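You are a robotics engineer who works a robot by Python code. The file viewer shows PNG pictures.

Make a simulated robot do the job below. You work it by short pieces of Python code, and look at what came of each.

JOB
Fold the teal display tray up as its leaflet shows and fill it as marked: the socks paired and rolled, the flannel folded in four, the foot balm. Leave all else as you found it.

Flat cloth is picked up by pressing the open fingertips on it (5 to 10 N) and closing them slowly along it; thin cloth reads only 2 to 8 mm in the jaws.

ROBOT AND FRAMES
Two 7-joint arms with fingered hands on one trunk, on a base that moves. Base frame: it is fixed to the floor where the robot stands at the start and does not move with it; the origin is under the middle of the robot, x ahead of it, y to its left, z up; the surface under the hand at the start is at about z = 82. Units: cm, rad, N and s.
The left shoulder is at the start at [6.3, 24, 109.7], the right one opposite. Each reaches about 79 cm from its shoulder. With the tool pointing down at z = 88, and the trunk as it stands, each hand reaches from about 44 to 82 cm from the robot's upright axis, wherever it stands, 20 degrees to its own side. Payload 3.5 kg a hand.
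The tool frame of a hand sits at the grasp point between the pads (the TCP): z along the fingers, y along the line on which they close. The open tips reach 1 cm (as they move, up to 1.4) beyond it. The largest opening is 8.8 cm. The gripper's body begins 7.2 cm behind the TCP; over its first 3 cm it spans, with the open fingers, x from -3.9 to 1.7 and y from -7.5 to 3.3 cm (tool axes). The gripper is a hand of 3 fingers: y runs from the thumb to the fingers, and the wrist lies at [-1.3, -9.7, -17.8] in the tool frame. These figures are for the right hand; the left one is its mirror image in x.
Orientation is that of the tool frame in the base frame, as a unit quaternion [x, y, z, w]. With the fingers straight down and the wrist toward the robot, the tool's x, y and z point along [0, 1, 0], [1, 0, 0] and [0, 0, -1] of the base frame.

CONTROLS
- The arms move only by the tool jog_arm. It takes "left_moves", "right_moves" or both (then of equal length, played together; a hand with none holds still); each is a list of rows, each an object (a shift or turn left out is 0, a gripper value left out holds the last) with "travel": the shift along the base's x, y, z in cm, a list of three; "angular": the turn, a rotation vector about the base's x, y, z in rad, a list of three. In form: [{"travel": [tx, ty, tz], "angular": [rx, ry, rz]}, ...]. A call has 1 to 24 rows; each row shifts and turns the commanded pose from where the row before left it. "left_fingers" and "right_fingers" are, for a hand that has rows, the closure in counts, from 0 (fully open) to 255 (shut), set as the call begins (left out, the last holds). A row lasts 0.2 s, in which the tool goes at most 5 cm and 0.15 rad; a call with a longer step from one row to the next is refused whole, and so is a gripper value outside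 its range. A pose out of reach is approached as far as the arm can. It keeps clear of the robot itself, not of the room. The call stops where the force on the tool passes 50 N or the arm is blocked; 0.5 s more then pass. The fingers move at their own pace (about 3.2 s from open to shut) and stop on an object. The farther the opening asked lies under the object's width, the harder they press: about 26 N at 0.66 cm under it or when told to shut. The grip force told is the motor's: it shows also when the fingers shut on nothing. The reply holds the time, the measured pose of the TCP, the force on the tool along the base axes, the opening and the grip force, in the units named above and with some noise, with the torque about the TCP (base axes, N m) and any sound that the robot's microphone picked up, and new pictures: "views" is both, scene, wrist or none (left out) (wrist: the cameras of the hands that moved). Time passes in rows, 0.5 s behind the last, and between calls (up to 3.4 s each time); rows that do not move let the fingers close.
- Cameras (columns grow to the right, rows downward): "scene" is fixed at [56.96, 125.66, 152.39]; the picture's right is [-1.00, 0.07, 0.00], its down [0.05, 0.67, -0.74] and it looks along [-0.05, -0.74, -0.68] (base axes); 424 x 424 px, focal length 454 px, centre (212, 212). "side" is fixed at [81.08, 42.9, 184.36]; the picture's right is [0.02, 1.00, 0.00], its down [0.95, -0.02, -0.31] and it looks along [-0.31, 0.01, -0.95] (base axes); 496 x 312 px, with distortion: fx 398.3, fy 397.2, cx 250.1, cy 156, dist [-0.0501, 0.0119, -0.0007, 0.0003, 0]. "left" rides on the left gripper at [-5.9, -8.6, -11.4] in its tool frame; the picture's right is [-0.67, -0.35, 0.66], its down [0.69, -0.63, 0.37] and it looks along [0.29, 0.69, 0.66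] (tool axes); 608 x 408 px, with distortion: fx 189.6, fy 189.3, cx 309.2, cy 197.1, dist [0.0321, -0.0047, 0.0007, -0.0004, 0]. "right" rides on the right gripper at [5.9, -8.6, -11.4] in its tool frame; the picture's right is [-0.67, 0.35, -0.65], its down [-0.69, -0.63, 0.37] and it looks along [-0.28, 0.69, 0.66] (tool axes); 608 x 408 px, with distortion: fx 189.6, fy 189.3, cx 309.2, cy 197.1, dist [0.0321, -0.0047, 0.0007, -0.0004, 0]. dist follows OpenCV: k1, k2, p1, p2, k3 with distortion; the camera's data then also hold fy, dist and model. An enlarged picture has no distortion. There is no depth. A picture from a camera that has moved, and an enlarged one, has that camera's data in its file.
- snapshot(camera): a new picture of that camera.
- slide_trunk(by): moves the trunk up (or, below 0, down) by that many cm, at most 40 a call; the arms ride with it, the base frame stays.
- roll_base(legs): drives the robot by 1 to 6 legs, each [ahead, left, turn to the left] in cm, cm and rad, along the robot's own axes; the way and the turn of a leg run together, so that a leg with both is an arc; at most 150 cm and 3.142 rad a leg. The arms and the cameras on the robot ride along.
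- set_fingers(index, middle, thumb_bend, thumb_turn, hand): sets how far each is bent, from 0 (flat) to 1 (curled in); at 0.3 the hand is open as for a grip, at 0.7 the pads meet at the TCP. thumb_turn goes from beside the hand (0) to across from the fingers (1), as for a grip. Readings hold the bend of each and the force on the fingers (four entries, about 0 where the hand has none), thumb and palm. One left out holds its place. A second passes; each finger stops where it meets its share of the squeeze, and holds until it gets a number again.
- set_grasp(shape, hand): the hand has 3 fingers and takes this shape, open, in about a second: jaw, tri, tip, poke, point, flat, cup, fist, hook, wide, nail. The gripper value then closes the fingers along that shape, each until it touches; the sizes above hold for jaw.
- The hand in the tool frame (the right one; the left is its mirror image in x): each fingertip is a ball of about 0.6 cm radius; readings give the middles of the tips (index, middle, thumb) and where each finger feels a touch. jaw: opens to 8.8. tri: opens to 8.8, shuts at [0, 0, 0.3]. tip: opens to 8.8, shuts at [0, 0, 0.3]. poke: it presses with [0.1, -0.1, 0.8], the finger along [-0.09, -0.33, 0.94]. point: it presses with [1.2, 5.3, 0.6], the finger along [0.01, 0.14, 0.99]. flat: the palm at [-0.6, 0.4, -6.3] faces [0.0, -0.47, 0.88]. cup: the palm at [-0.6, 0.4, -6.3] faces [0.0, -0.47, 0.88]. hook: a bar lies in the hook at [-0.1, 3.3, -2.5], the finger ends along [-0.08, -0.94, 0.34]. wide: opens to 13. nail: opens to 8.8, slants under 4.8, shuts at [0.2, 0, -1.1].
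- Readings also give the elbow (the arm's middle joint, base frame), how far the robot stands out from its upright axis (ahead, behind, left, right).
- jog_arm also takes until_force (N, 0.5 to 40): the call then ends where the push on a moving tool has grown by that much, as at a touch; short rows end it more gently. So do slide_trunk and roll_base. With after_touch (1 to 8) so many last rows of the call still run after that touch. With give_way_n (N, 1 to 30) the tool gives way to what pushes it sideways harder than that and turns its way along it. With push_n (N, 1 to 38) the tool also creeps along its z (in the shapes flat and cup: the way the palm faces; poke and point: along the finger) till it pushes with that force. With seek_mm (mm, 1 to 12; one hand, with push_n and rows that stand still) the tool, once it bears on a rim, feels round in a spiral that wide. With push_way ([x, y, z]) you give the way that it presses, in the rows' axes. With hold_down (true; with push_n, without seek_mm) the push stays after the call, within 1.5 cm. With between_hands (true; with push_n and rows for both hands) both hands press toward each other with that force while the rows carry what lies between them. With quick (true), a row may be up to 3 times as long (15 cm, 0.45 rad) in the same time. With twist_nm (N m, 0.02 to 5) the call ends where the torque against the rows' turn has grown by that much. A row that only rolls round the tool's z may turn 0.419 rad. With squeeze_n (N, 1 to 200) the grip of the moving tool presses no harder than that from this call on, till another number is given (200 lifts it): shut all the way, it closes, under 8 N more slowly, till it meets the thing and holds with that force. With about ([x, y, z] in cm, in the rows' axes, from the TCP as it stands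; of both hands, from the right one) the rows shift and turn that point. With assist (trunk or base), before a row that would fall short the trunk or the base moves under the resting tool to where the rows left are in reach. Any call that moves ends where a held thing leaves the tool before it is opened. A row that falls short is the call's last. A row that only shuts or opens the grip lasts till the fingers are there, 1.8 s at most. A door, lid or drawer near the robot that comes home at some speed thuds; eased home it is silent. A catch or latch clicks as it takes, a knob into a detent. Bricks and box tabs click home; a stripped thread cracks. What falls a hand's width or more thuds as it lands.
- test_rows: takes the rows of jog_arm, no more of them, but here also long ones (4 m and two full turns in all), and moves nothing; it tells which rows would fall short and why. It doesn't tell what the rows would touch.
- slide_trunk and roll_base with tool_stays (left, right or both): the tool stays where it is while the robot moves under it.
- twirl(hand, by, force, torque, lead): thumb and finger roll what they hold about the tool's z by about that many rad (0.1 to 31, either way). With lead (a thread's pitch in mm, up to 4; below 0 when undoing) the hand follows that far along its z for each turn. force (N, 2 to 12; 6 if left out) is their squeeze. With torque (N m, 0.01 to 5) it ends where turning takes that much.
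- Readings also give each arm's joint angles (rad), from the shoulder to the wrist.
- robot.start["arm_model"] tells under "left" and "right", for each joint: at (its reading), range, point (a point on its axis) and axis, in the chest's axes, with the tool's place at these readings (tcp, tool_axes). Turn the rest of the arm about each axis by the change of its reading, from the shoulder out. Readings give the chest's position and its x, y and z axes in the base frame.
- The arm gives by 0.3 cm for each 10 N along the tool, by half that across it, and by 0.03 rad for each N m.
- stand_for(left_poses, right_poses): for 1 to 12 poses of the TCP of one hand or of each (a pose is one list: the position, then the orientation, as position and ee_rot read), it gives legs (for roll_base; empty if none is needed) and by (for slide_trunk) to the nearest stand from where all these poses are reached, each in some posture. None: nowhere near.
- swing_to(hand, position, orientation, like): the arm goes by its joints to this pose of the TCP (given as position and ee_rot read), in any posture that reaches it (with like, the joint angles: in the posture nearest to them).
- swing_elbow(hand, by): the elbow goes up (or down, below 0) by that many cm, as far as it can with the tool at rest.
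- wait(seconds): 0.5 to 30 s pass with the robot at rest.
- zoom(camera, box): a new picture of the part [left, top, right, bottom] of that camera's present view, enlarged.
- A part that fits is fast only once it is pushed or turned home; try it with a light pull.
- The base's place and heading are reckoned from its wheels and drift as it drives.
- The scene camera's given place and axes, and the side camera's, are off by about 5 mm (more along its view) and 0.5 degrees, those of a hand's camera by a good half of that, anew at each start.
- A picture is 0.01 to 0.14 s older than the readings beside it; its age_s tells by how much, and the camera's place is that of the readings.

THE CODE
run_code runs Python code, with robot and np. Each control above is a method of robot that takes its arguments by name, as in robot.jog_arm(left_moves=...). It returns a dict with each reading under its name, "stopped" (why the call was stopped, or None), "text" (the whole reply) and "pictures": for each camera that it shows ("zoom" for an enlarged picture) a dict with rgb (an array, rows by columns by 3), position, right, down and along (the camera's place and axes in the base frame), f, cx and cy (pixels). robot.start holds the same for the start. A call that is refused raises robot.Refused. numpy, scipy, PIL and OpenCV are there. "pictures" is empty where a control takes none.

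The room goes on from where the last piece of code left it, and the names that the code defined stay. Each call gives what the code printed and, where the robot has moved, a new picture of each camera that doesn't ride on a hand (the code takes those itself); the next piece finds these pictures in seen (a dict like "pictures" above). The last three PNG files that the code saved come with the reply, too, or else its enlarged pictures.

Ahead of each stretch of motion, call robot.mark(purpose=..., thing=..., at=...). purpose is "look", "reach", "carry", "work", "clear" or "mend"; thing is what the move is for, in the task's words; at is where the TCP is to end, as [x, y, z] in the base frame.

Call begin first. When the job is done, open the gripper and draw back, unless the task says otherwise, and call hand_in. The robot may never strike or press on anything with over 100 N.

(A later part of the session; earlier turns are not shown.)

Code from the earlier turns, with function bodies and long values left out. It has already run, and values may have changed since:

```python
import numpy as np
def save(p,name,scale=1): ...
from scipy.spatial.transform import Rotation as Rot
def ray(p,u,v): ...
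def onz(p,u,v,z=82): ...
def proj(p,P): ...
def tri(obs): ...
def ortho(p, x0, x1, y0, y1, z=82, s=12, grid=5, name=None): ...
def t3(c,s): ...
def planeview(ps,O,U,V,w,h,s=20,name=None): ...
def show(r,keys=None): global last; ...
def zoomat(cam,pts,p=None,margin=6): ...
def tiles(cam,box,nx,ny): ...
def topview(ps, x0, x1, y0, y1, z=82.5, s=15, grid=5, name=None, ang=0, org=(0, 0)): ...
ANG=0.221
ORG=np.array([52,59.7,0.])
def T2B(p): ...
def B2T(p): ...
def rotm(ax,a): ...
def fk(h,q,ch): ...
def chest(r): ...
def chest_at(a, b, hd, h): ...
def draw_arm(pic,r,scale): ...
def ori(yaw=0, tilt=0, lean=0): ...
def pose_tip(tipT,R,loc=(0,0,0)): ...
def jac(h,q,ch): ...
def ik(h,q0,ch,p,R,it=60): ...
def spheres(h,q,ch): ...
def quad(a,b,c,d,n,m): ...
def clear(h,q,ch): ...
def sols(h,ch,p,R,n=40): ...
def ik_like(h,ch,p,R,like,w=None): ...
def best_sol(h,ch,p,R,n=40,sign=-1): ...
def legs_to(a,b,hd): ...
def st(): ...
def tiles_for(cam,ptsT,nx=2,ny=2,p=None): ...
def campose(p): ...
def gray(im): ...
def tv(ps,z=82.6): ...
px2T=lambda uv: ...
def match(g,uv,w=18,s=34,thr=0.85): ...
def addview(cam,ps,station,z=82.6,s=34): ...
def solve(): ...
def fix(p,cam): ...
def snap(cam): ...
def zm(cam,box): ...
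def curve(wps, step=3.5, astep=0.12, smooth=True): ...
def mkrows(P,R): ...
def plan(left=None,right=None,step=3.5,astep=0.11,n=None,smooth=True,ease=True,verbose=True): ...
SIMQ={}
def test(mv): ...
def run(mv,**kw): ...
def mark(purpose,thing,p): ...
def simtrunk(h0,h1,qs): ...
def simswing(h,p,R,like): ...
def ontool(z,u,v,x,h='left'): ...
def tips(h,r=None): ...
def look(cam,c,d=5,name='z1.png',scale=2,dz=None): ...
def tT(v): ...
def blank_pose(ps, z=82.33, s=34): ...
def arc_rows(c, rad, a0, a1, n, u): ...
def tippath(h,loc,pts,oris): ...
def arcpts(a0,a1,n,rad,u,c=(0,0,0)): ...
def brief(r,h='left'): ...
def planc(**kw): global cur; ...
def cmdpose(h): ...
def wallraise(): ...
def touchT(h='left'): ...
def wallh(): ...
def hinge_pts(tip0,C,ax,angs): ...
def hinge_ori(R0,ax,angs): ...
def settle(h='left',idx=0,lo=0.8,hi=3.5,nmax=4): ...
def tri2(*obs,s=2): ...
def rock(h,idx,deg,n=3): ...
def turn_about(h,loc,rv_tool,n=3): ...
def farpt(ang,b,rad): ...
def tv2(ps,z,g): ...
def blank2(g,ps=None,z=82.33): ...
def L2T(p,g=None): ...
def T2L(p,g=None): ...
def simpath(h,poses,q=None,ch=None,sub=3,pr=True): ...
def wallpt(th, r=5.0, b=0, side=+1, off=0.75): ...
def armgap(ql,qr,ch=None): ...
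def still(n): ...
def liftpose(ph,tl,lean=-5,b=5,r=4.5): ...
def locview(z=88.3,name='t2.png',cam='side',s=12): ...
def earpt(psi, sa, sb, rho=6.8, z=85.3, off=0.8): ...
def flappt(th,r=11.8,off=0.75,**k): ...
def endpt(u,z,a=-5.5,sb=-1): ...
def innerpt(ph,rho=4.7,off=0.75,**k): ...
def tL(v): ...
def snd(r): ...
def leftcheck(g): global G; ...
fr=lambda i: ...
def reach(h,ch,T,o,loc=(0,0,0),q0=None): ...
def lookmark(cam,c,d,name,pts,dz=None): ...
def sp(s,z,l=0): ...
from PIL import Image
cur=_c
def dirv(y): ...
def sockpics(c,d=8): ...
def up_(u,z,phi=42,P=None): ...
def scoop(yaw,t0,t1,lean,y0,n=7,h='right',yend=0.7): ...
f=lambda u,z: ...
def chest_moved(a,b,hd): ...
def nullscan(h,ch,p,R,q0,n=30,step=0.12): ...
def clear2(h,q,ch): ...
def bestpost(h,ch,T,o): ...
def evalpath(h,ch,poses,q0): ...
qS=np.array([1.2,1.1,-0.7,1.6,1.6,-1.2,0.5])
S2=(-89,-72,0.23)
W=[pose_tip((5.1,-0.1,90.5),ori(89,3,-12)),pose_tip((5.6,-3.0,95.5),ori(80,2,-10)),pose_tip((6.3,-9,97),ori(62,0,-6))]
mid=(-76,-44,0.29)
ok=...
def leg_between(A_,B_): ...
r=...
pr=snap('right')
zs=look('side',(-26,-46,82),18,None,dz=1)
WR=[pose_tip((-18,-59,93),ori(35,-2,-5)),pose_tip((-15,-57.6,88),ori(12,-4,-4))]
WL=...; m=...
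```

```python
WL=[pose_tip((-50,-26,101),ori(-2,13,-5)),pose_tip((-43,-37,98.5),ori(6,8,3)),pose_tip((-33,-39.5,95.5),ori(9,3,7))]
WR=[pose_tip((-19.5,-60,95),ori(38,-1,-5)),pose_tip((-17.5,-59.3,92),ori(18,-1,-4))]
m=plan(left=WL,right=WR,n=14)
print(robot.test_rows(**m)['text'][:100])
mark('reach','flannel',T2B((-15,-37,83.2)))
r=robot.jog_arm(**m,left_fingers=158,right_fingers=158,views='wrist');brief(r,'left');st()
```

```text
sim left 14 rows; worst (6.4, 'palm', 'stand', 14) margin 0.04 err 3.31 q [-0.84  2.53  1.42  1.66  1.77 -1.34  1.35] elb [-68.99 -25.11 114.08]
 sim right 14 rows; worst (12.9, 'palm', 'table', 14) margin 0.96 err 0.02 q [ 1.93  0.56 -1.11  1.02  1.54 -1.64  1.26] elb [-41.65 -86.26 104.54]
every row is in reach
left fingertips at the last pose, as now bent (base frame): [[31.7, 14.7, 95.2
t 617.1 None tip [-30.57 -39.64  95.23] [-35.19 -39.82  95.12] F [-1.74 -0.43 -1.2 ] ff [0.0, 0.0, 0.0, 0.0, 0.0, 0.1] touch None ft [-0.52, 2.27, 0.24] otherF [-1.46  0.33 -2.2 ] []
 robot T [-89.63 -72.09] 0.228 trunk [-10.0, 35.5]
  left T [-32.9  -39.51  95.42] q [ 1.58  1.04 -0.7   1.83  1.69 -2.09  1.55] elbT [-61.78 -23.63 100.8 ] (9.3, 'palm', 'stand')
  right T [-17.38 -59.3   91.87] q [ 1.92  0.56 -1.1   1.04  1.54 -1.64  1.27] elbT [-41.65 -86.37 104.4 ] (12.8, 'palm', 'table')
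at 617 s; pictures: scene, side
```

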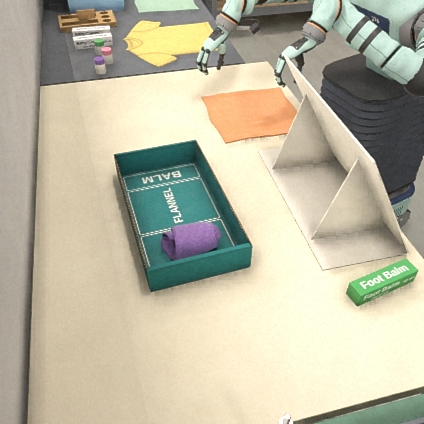

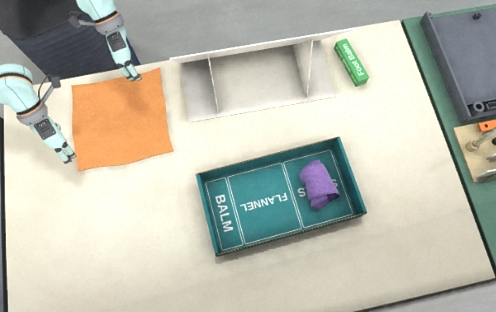

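```python
oL=(8,-1,7);oR=(5,-1,-3)
WL=[pose_tip((-23,-38.5,91.5),ori(9,1,8)),pose_tip((-16.3,-37.2,87.5),ori(*oL)),pose_tip((-15.05,-37.0,85.0),ori(*oL))]
WR=[pose_tip((-16,-58.6,88.5),ori(9,-1,-3)),pose_tip((-15.45,-58.2,85.0),ori(*oR))]
m=plan(left=WL,right=WR,n=12);print(armgap(SIMQ['left'],SIMQ['right']))
print(robot.test_rows(**m)['text'][:100])
r=robot.jog_arm(**m,views='wrist');brief(r,'left');st()
pl,pr=fix(r['pictures']['left'],'left'),fix(r['pictures']['right'],'right')
topview([pl],-24,-6,-48,-28,z=82.4,s=40,grid=2,name='a.png',ang=ANG,org=ORG)
topview([pr],-24,-6,-68,-48,z=82.4,s=40,grid=2,name='b.png',ang=ANG,org=ORG)
look('scene',(-16,-46,84),12,'c.png',dz=3)
print(tips('left'),tips('right'))
```

```text
sim left 12 rows; worst (5.4, 'fore', 'stand', 11) margin 0.59 err 0.01 q [ 1.74  0.51 -0.75  0.62  1.2  -1.41  0.7 ] elb [-52.79 -37.32  99.19]
 sim right 12 rows; worst (5.9, 'palm', 'table', 12) margin 0.79 err 0.01 q [ 1.88  0.41 -1.18  0.82  1.41 -1.57  1.44] elb [-42.2  -82.49 101.43]
(2.7, 'cam', 'cam')
every row is in reach
left fingertips at the last pose, as now bent (base frame): [[47.7, 20.7, 84.6
t 620.7 None tip [-12.8  -37.15  84.59] [-17.42 -37.25  84.79] F [ 0.63 -0.86  0.1 ] ff [0.0, 0.0, 0.1, 0.0, 0.0, 0.1] touch None ft [-0.52, 2.27, 0.24] otherF [-1.48 -0.18 -1.3 ] []
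 robot T [-89.63 -72.09] 0.228 trunk [-10.0, 35.5]
  left T [-15.11 -36.98  84.93] q [ 1.73  0.52 -0.75  0.64  1.2  -1.41  0.7 ] elbT [-53.21 -37.04  99.2 ] (5.3, 'fore', 'stand')
  right T [-15.42 -58.22  85.03] q [ 1.87  0.41 -1.16  0.81  1.41 -1.57  1.43] elbT [-42.59 -82.37 101.5 ] (5.9, 'palm', 'table')
[[-12.8  -37.15  84.59]
 [-13.09 -35.75  84.72]
 [-17.42 -37.25  84.79]] [[-13.12 -57.53  84.7 ]
 [-13.01 -58.95  84.66]
 [-17.73 -58.41  84.9 ]]
at 621 s; pictures: scene, side, a.png, b.png, c.png
```

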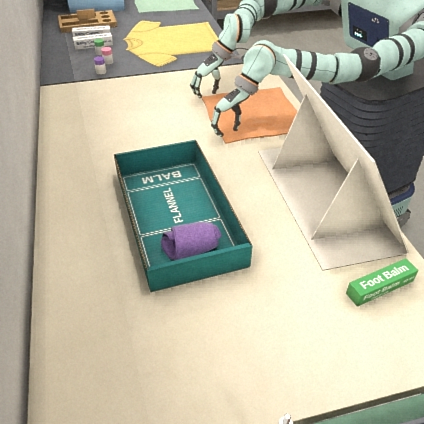

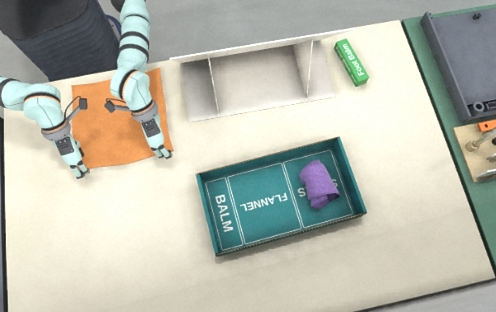

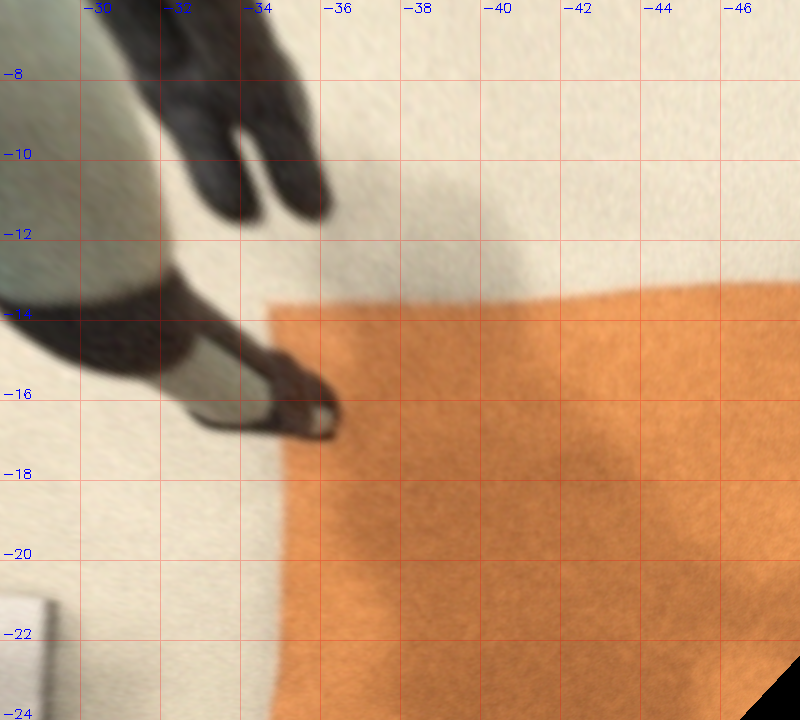

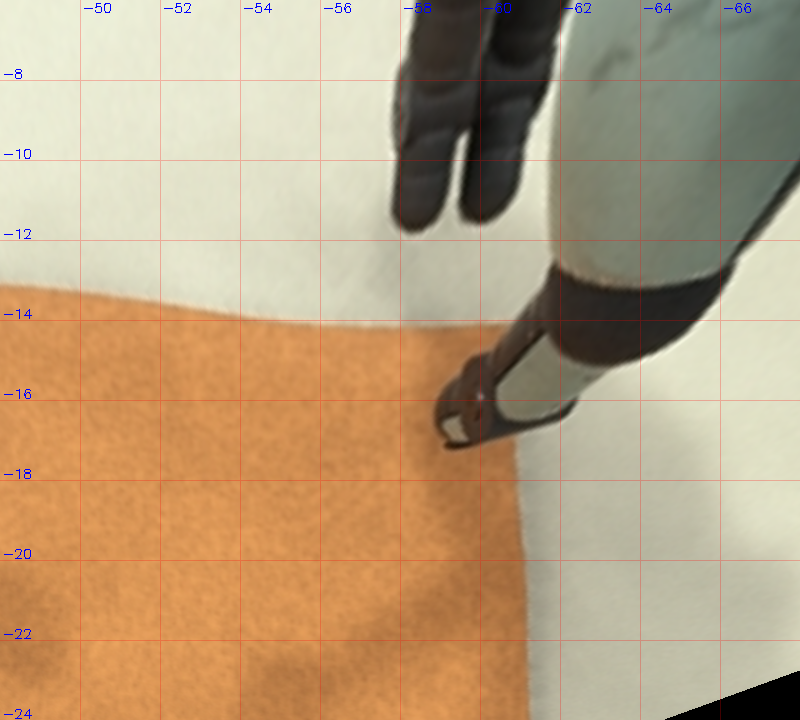

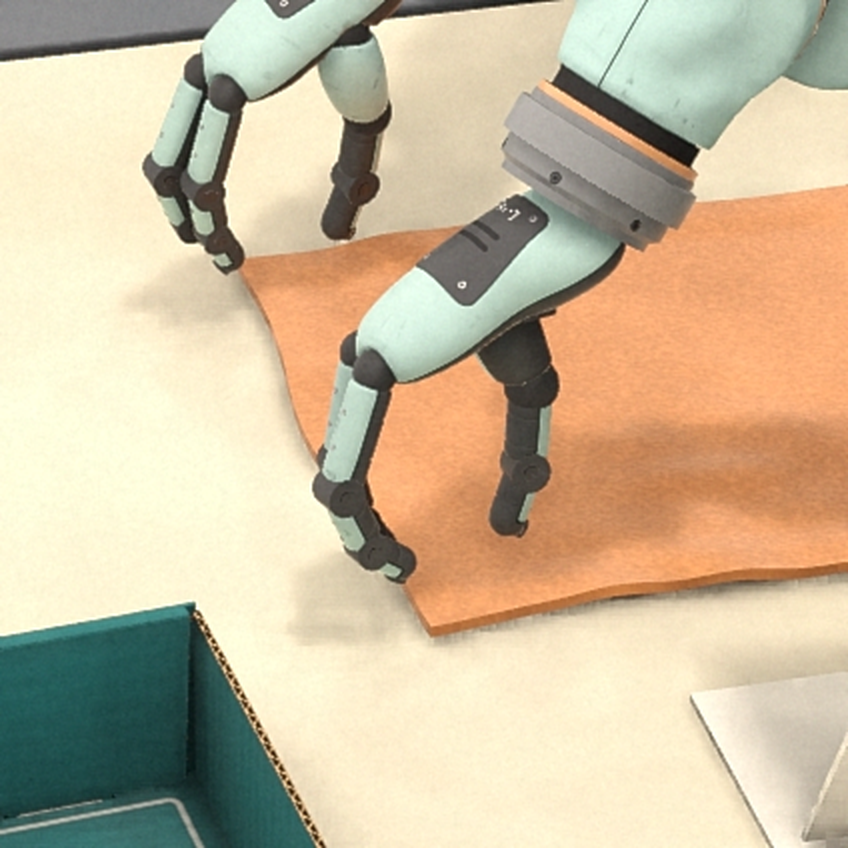

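```python
def to_rows(h,T,n):
    d=(T2B(T)-cur(h)[0])/n
    return [{'travel':[float(v) for v in d]} for _ in range(n)]
mL=to_rows('left',(-14.85,-37.0,83.6),3)+[{'travel':[0,0,-0.13]} for _ in range(7)]
mR=to_rows('right',(-15.45,-58.3,83.6),3)+[{'travel':[0,0,-0.13]} for _ in range(7)]
r=robot.jog_arm(left_moves=mL,right_moves=mR,until_force=5);brief(r,'left');brief(r,'right')
print(B2T(r['left_position']),B2T(r['right_position']),tips('left'),tips('right'))
look('scene',(-16,-46,84),12,'c.png',dz=3)
```

```text
t 623.3 stopped in row 10 (right hand): the force on the tool changed by as much as was asked; the commanded pose now lies on the row's line, as far along as the tool got tip [-12.54 -37.24  82.83] [-17.09 -37.34  82.94] F [ 0.57 -1.56  3.5 ] ff [0.0, 0.0, 0.0, 0.0, 0.0, 0.1] touch None ft [-0.52, 2.27, 0.24] otherF [ 0.47 -0.21  2.6 ] []
t 623.3 stopped in row 10 (right hand): the force on the tool changed by as much as was asked; the commanded pose now lies on the row's line, as far along as the tool got tip [-13.23 -57.59  82.83] [-17.91 -58.55  82.91] F [ 0.47 -0.21  2.6 ] ff [0.1, 0.0, 0.0, 0.0, 0.1, 0.1] touch None ft [0.5, 2.36, 0.25] otherF [ 0.57 -1.56  3.5 ] []
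[-14.85 -37.07  83.18] [-15.53 -58.28  83.17] [[-12.54 -37.24  82.83]
 [-12.82 -35.84  82.96]
 [-17.09 -37.34  82.94]] [[-13.23 -57.59  82.83]
 [-13.13 -59.01  82.79]
 [-17.91 -58.55  82.91]]
at 623 s; pictures: scene, side, c.png
```

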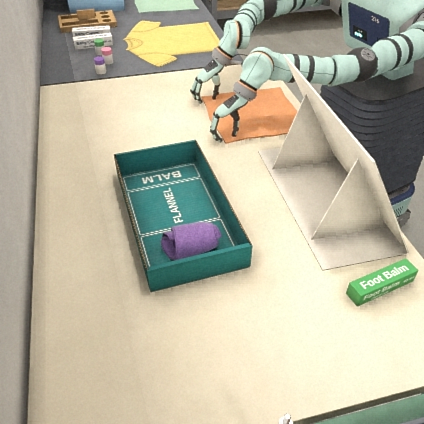

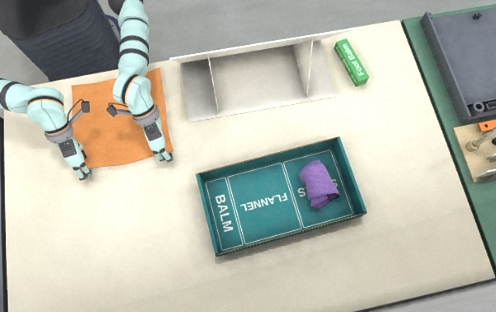

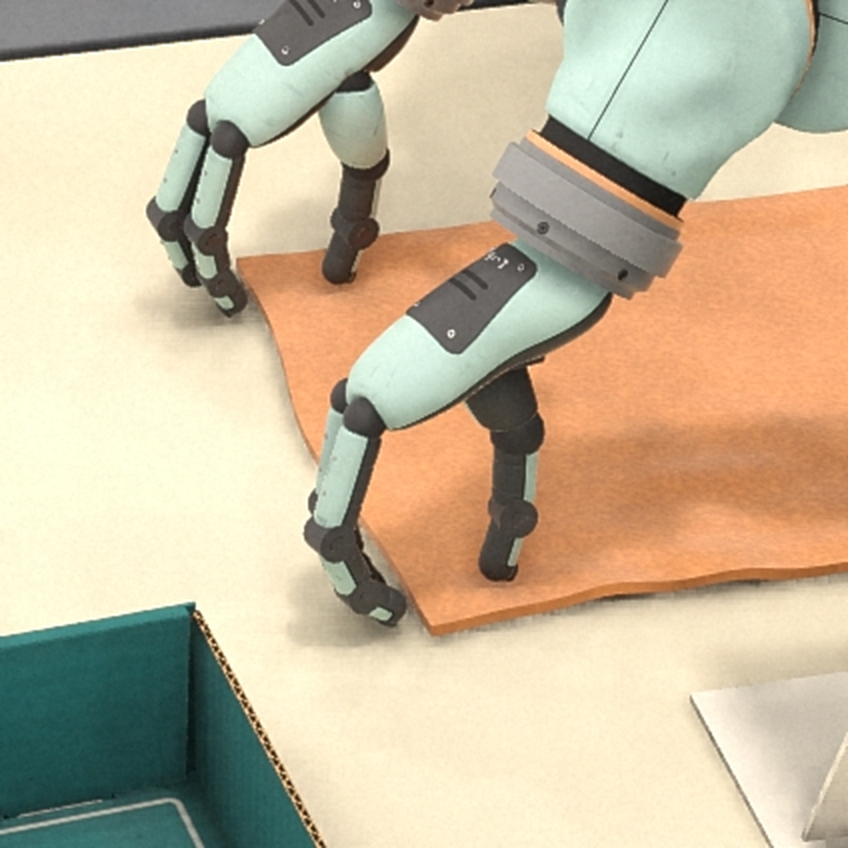

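```python
mark('work','flannel',T2B((-16.4,-37.2,83.1)))
mL=[{'travel':list(tT(-0.25*dirv(8)))} for _ in range(6)]+still(4)
mR=[{'travel':list(tT(-0.26*dirv(5)))} for _ in range(6)]+still(4)
r=robot.jog_arm(left_moves=mL,right_moves=mR,left_fingers=255,right_fingers=255,push_n=6,views='wrist');brief(r,'left');brief(r,'right')
print(B2T(r['left_position']),B2T(r['right_position']),tips('left'),tips('right'),r['left_grip_width'],r['right_grip_width'])
def hands_pic(name='a.png'):
    a=snap('left')['rgb'][100:330,160:430];b=snap('right')['rgb'][100:330,180:450]
    Image.fromarray(np.hstack([a,b])).resize((1350,575),Image.LANCZOS).save(name)
hands_pic()
look('scene',(-16,-46,84),12,'c.png',dz=3);look('side',(-20,-47,83),14,'b.png',dz=2)
```

```text
t 625.6 None tip [-16.07 -37.75  82.77] [-17.37 -37.45  82.94] F [ 1.27 -1.21  4.8 ] ff [0.0, 0.0, 0.0, 0.0, 0.0, 0.0] touch None ft [-0.53, 0.33, 0.35] otherF [-0.01  1.33  4.6 ] []
t 625.6 None tip [-16.72 -57.89  82.73] [-17.83 -58.47  82.89] F [-0.01  1.33  4.6 ] ff [0.0, 0.1, 0.0, 0.0, 0.0, 0.0] touch None ft [0.51, 0.53, 0.4] otherF [ 1.27 -1.21  4.8 ] []
[-16.46 -37.32  83.19] [-17.19 -58.42  83.17] [[-16.07 -37.75  82.77]
 [-16.32 -36.27  82.89]
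 [-17.37 -37.45  82.94]] [[-16.72 -57.89  82.73]
 [-16.7  -59.32  82.82]
 [-17.83 -58.47  82.89]] 0.0 0.0
at 626 s; pictures: scene, side, a.png, c.png, b.png
```

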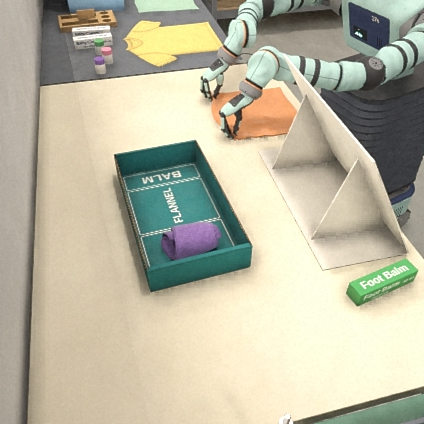

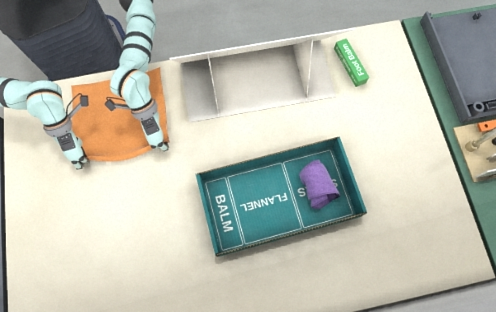

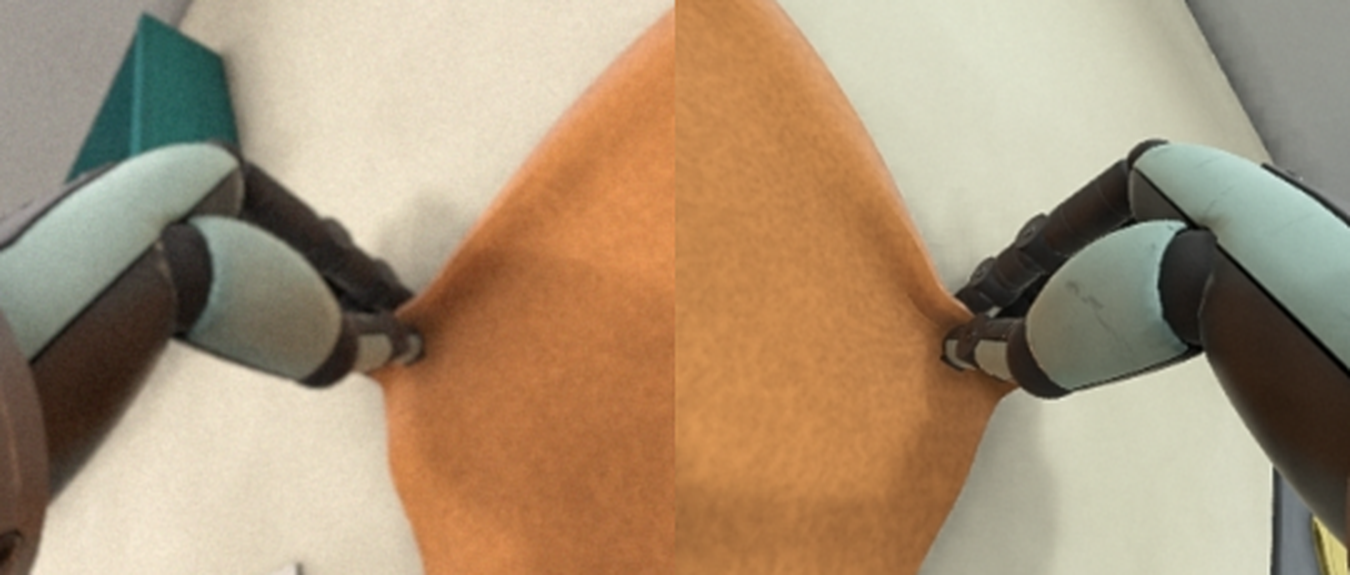

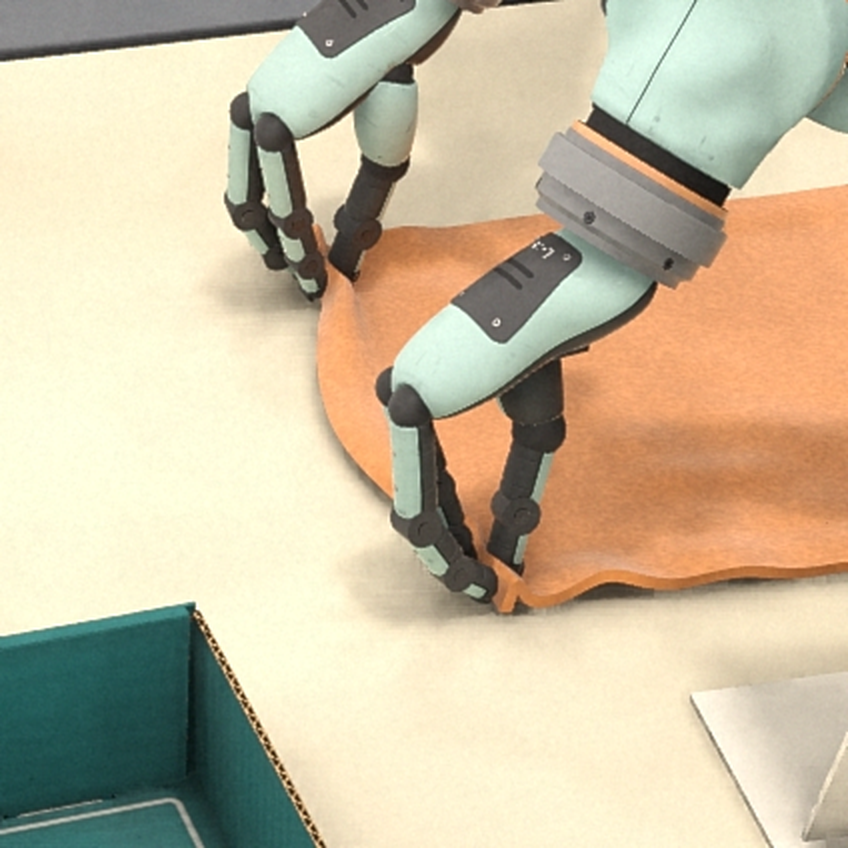

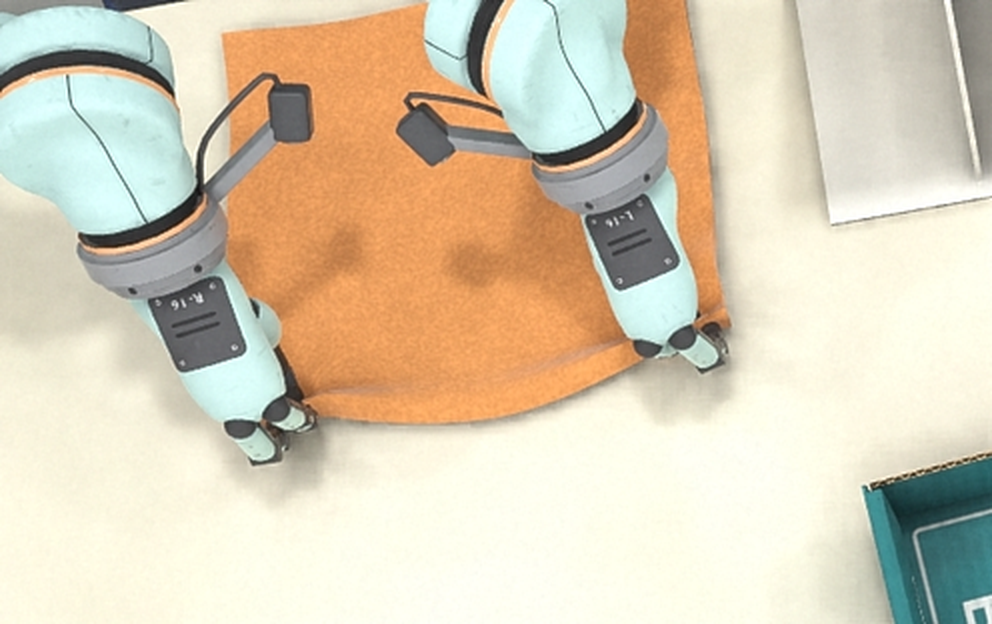

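```python
L0=B2T(last['left_position']);R0_=B2T(last['right_position'])
def both(da,z,db,t,spread=0):
    return (pose_tip((L0[0]+da,L0[1]+db+spread/2,z),ori(7,t,6)),pose_tip((R0_[0]+da*0.98,R0_[1]+db-spread/2,z),ori(5,t,-3)))
path=[(-1.3,86.3,0.0,0),(-4.6,90.2,0.1,3),(-9.3,92.2,0.3,8)]
path2=[(-13.6,90.6,0.5,14),(-16.8,87.3,0.6,18),(-18.4,85.0,0.7,20)]
m=plan(left=[both(*p)[0] for p in path+path2],right=[both(*p)[1] for p in path+path2],n=20);print(armgap(SIMQ['left'],SIMQ['right']),robot.test_rows(**m)['text'][:60])
m=plan(left=[both(*p)[0] for p in path],right=[both(*p)[1] for p in path],n=11)
mark('work','flannel',both(*path2[-1])[0][0])
r=robot.jog_arm(**m);brief(r,'left');st()
hands_pic()
look('scene',(-26,-46,87),14,'c.png',dz=5);look('side',(-26,-47,83),16,'b.png',dz=2)
```

```text
sim left 20 rows; worst (4.8, 'palm', 'table', 1) margin 0.36 err 0.02 q [ 1.05  1.13 -0.58  2.15  0.98 -1.6   1.44] elb [-70.04 -19.76  91.7 ]
 sim right 20 rows; worst (4.8, 'palm', 'table', 1) margin 0.31 err 0.01 q [ 1.92  0.56 -1.45  1.93  1.48 -2.26  2.69] elb [-41.47 -86.38 103.38]
(2.8, 'cam', 'cam') every row is in reach
left fingertips at the last pose, as n
 sim left 11 rows; worst (4.9, 'palm', 'table', 1) margin 0.80 err 0.02 q [ 1.49  0.91 -0.64  1.59  1.35 -1.78  1.2 ] elb [-60.18 -25.5   96.95]
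 sim right 11 rows; worst (4.8, 'palm', 'table', 1) margin 0.86 err 0.02 q [ 1.94  0.62 -1.2   1.54  1.55 -2.    2.06] elb [-41.38 -88.09 105.18]
t 629.1 None tip [-25.18 -37.36  91.52] [-26.48 -37.04  91.48] F [-0.23  0.36  0.  ] ff [0.0, 0.0, 0.1, 0.0, 0.0, 0.0] touch None ft [-0.53, 0.33, 0.35] otherF [-0.71  0.47 -1.2 ] []
 robot T [-89.63 -72.09] 0.228 trunk [-10.0, 35.5]
  left T [-25.63 -36.92  91.87] q [ 1.48  0.91 -0.63  1.59  1.34 -1.78  1.2 ] elbT [-60.26 -25.51  96.7 ] (5.8, 'palm', 'stand')
  right T [-26.21 -58.03  91.78] q [ 1.93  0.62 -1.19  1.54  1.54 -2.01  2.07] elbT [-41.49 -87.94 104.9 ] (13.0, 'palm', 'table')
at 629 s; pictures: scene, side, a.png, c.png, b.png
```

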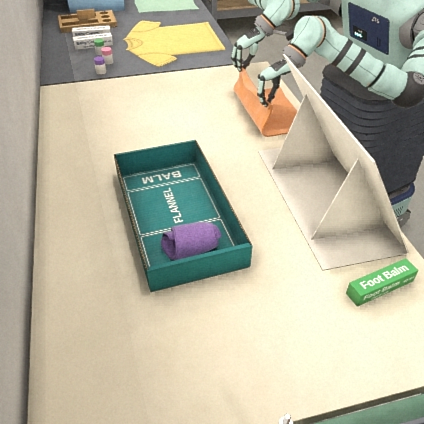

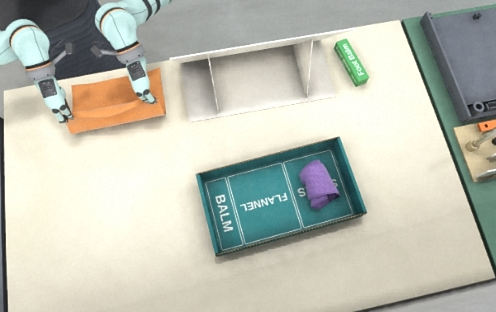

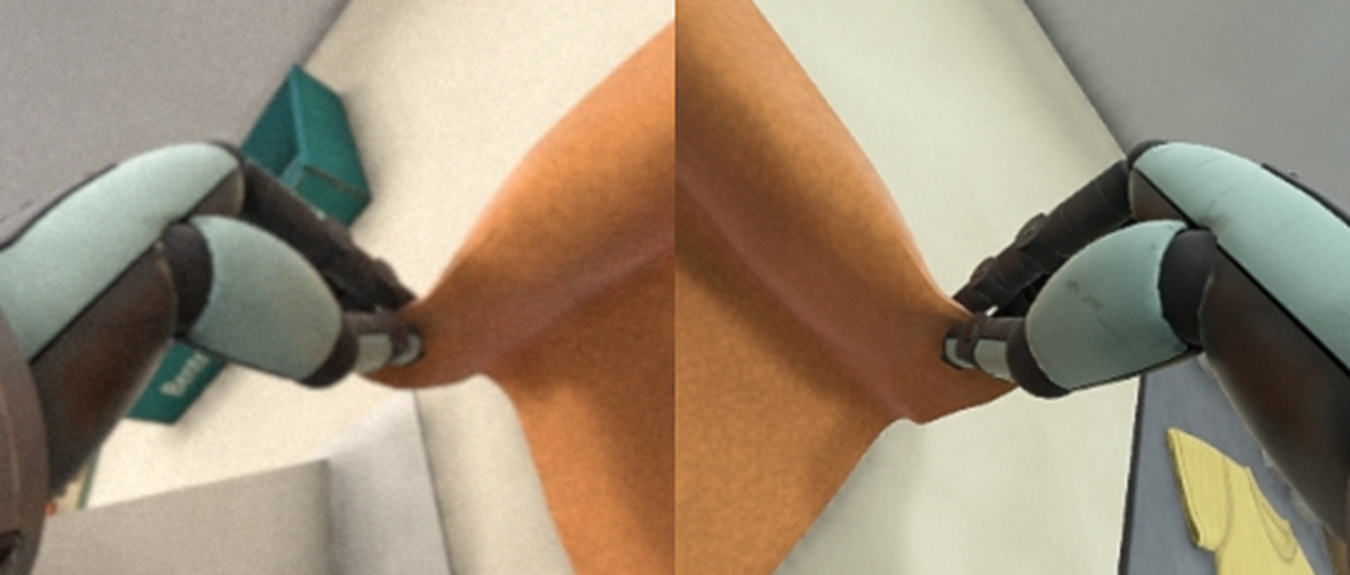

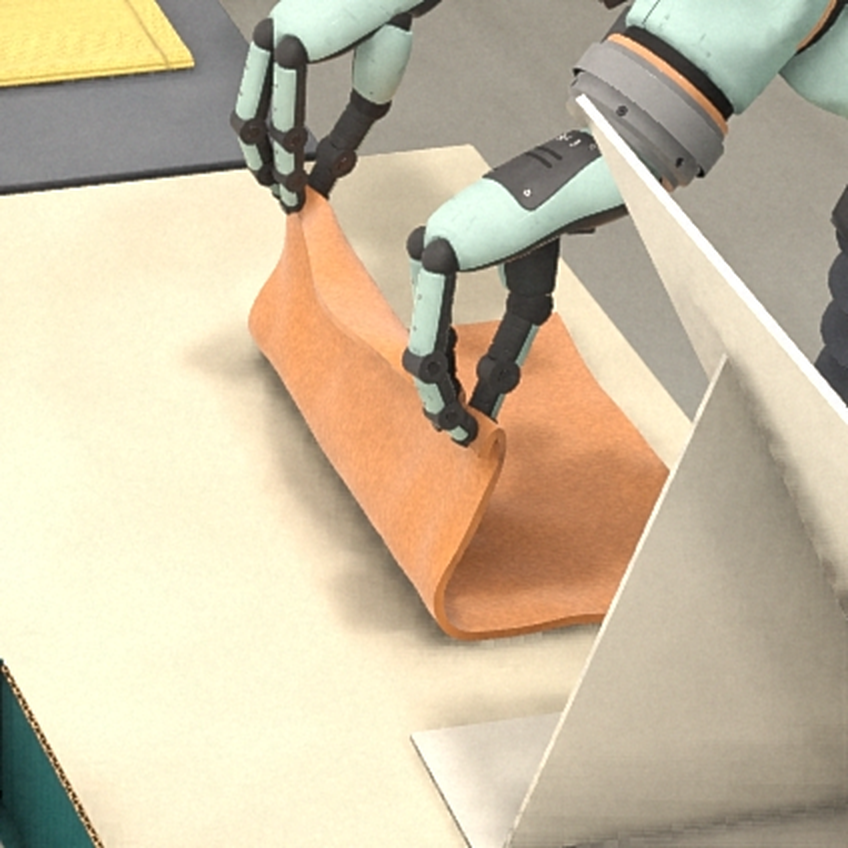

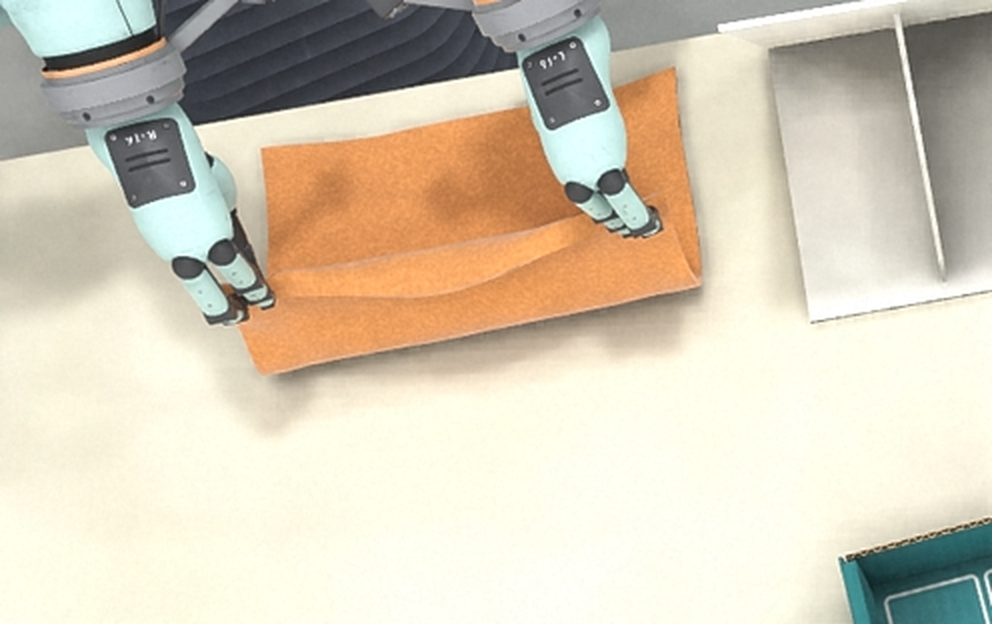

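```python
m=plan(left=[both(*p)[0] for p in path2],right=[both(*p)[1] for p in path2],n=11)
r=robot.jog_arm(**m);brief(r,'left');st()
hands_pic()
look('scene',(-32,-46,85),13,'c.png',dz=4)
zs=look('side',(-32,-47,83),16,None,dz=2)
topview([zs],-46,-20,-66,-28,z=83.0,s=26,grid=2,name='b.png',ang=ANG,org=ORG)
```

```text
sim left 11 rows; worst (5.8, 'palm', 'stand', 1) margin 0.36 err 0.02 q [ 1.04  1.12 -0.56  2.16  0.99 -1.62  1.44] elb [-69.92 -19.75  91.39]
 sim right 11 rows; worst (6.3, 'palm', 'table', 11) margin 0.30 err 0.02 q [ 1.92  0.56 -1.44  1.94  1.49 -2.28  2.7 ] elb [-41.28 -86.37 103.08]
t 631.7 None tip [-34.29 -36.96  84.76] [-35.69 -36.69  84.49] F [ 0.38 -0.6   1.1 ] ff [0.0, 0.0, 0.0, 0.0, 0.0, 0.0] touch None ft [-0.49, 0.44, 0.43] otherF [-0.79  0.59 -1.8 ] []
 robot T [-89.63 -72.09] 0.228 trunk [-10.0, 35.5]
  left T [-34.92 -36.59  85.06] q [ 1.05  1.13 -0.57  2.15  0.99 -1.6   1.44] elbT [-70.2  -19.59  91.7 ] (6.4, 'palm', 'table')
  right T [-35.25 -57.74  85.08] q [ 1.91  0.56 -1.44  1.94  1.48 -2.28  2.69] elbT [-41.57 -86.49 103.2 ] (6.5, 'palm', 'table')
at 632 s; pictures: scene, side, a.png, c.png, b.png
```

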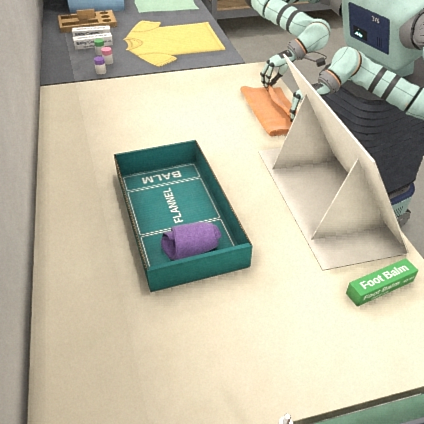

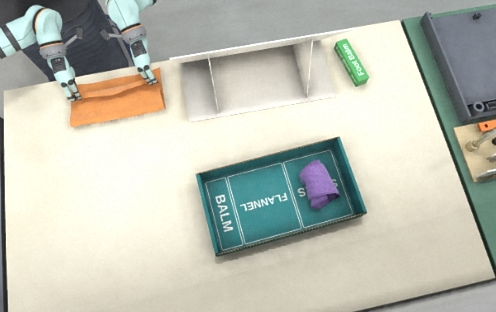

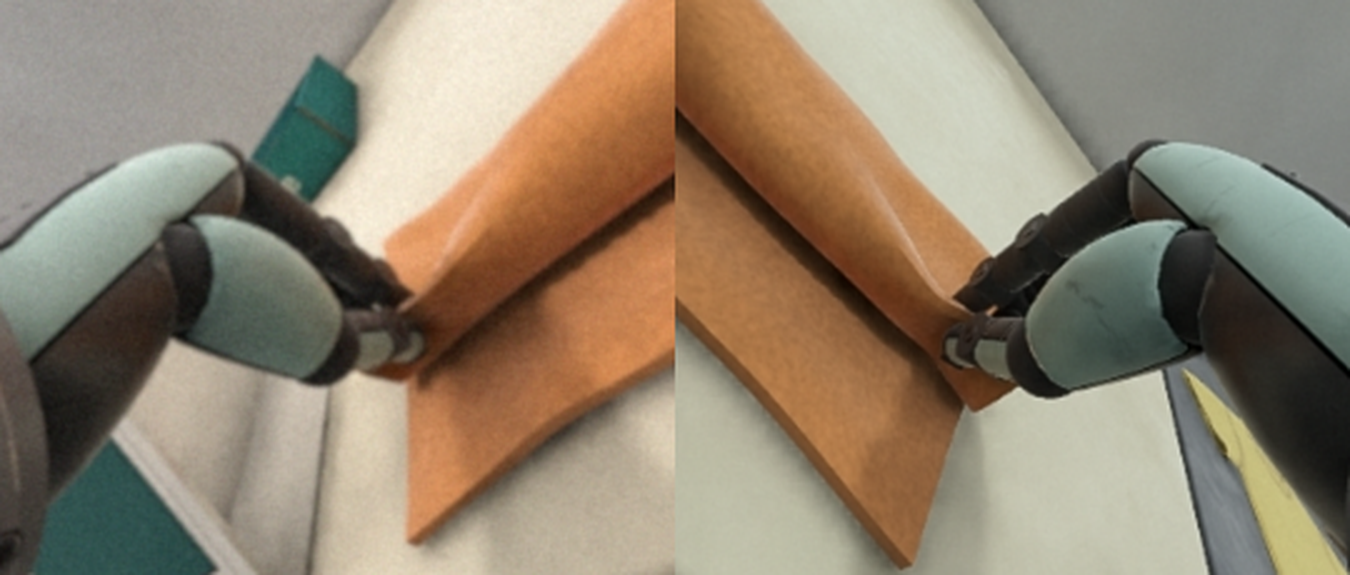

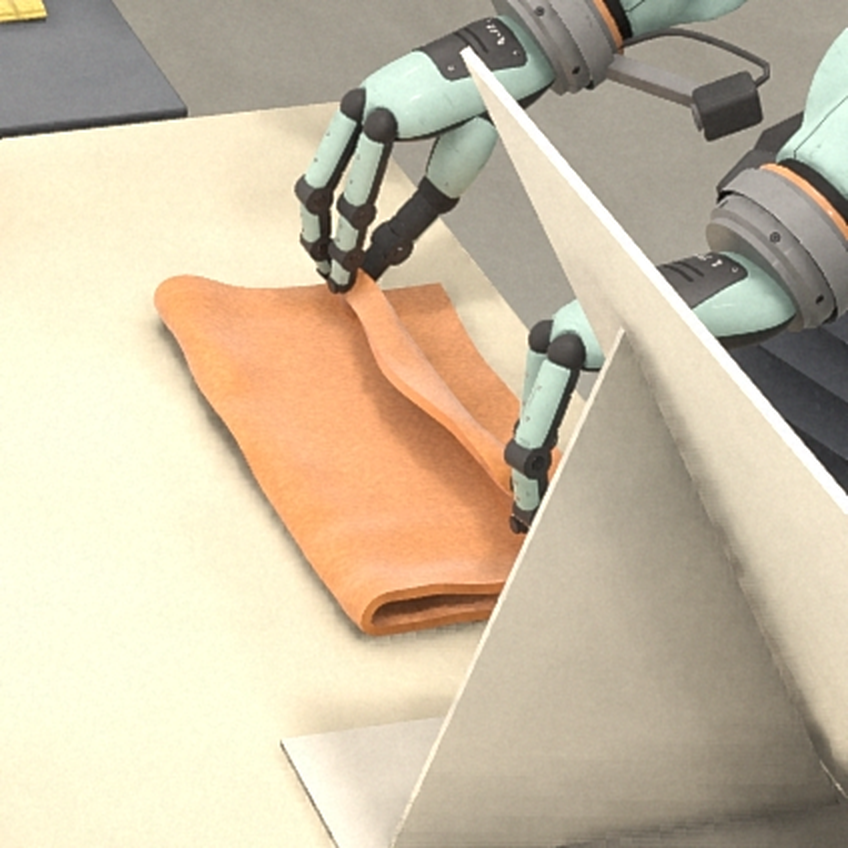

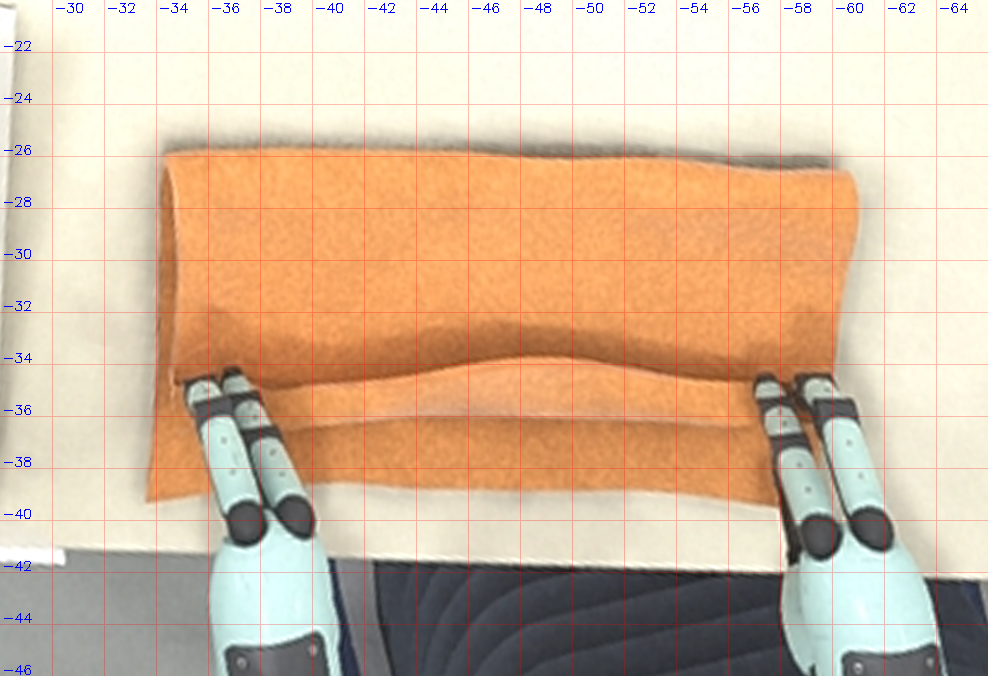

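```python
L1=B2T(last['left_position']);R1=B2T(last['right_position'])
m=plan(left=[pose_tip((L1[0]-1.3,L1[1]+0.45,84.8),ori(6,20,6))],right=[pose_tip((R1[0]-1.0,R1[1]-0.1,84.8),ori(5,20,-3))],n=4)
r=robot.jog_arm(**m);brief(r,'left')
zs=look('side',(-32,-47,83),16,None,dz=2)
topview([zs],-46,-20,-66,-28,z=83.0,s=26,grid=2,name='b.png',ang=ANG,org=ORG)
L1=B2T(last['left_position']);R1=B2T(last['right_position'])
sw=[(-1.6,84.8,16),(-4.2,84.65,8),(-6.6,84.7,2),(-7.2,87,0),(-6,90,0)]
WL=[pose_tip((L1[0]+d,L1[1]-0.05*i,z),ori(5,t,6)) for i,(d,z,t) in enumerate(sw)];WR=[pose_tip((R1[0]+d,R1[1],z),ori(8,t,-3)) for d,z,t in sw]
m=plan(left=WL,right=WR,n=15);print(armgap(SIMQ['left'],SIMQ['right']),robot.test_rows(**m)['text'][:200])
```

```text
sim left 4 rows; worst (6.0, 'palm', 'table', 4) margin 0.31 err 0.01 q [ 1.    1.17 -0.55  2.2   0.99 -1.57  1.44] elb [-71.5  -18.91  91.99]
 sim right 4 rows; worst (6.1, 'palm', 'table', 3) margin 0.25 err 0.00 q [ 1.92  0.55 -1.45  1.96  1.52 -2.31  2.75] elb [-41.45 -86.1  103.22]
t 633.8 None tip [-35.58 -36.57  84.46] [-36.98 -36.29  84.18] F [ 0.72 -3.65 -0.5 ] ff [0.1, 0.0, 0.0, 0.0, 0.0, 0.0] touch None ft [-0.49, 0.44, 0.43] otherF [-1.39  3.39 -2.5 ] []
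 sim left 15 rows; worst (5.7, 'palm', 'table', 8) margin 0.25 err 0.02 q [ 1.28  1.33 -0.57  2.19  1.73 -1.89  1.5 ] elb [-70.75 -17.97  99.67]
 sim right 15 rows; worst (5.7, 'palm', 'table', 8) margin 0.26 err 0.02 q [ 2.05  0.6  -1.27  1.95  1.97 -2.24  2.6 ] elb [-42.   -86.65 107.97]
(3.9, 'cam', 'cam') every row is in reach
left fingertips at the last pose, as now bent (base frame): [[19.3, 14.7, 89.6], [18.7, 15.9, 89.7], [18.0, 14.6, 89.7]]
right fingertips at the last pose, as now bent (base fram
at 634 s; pictures: scene, side, b.png
```

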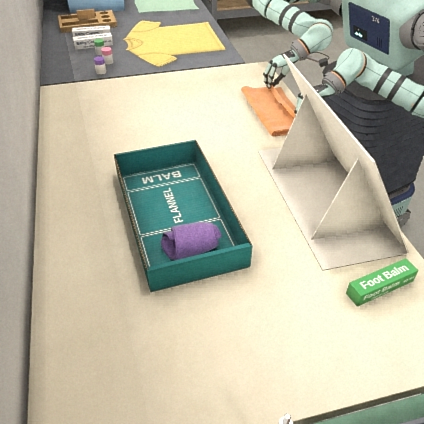

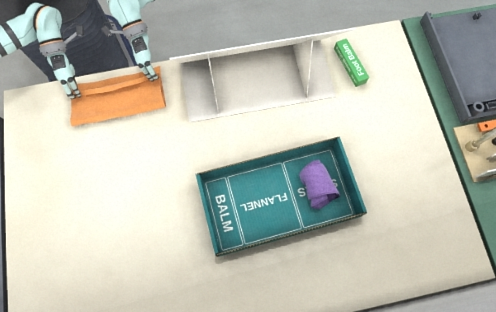

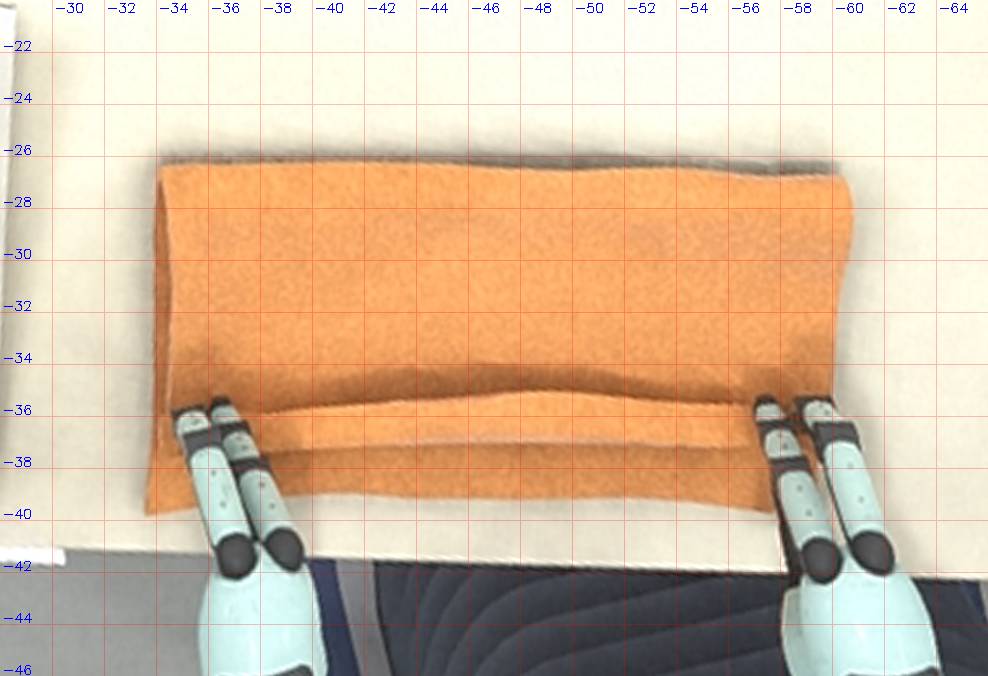

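```python
mark('clear','flannel',WL[-1][0])
r=robot.jog_arm(**m,left_fingers=185,right_fingers=185);brief(r,'left');st()
hands_pic()
look('scene',(-32,-46,85),13,'c.png',dz=4)
zs=look('side',(-32,-47,83),16,None,dz=2)
topview([zs],-46,-20,-66,-28,z=83.0,s=26,grid=2,name='b.png',ang=ANG,org=ORG)
```

```text
t 637.2 None tip [-40.35 -36.69  89.64] [-44.18 -36.55  89.81] F [-1.03 -0.49 -2.5 ] ff [0.1, 0.1, 0.0, 0.1, 0.0, 0.0] touch None ft [-0.49, 1.88, 0.3] otherF [-0.15  0.24 -2.5 ] []
 robot T [-89.63 -72.09] 0.228 trunk [-10.0, 35.5]
  left T [-42.26 -36.39  89.99] q [ 1.28  1.34 -0.58  2.19  1.72 -1.87  1.5 ] elbT [-71.14 -17.84  99.9 ] (8.6, 'palm', 'stand')
  right T [-42.32 -57.84  90.04] q [ 2.07  0.61 -1.29  1.96  1.97 -2.2   2.59] elbT [-42.34 -86.73 108.8 ] (11.0, 'palm', 'table')
at 637 s; pictures: scene, side, a.png, c.png, b.png
```

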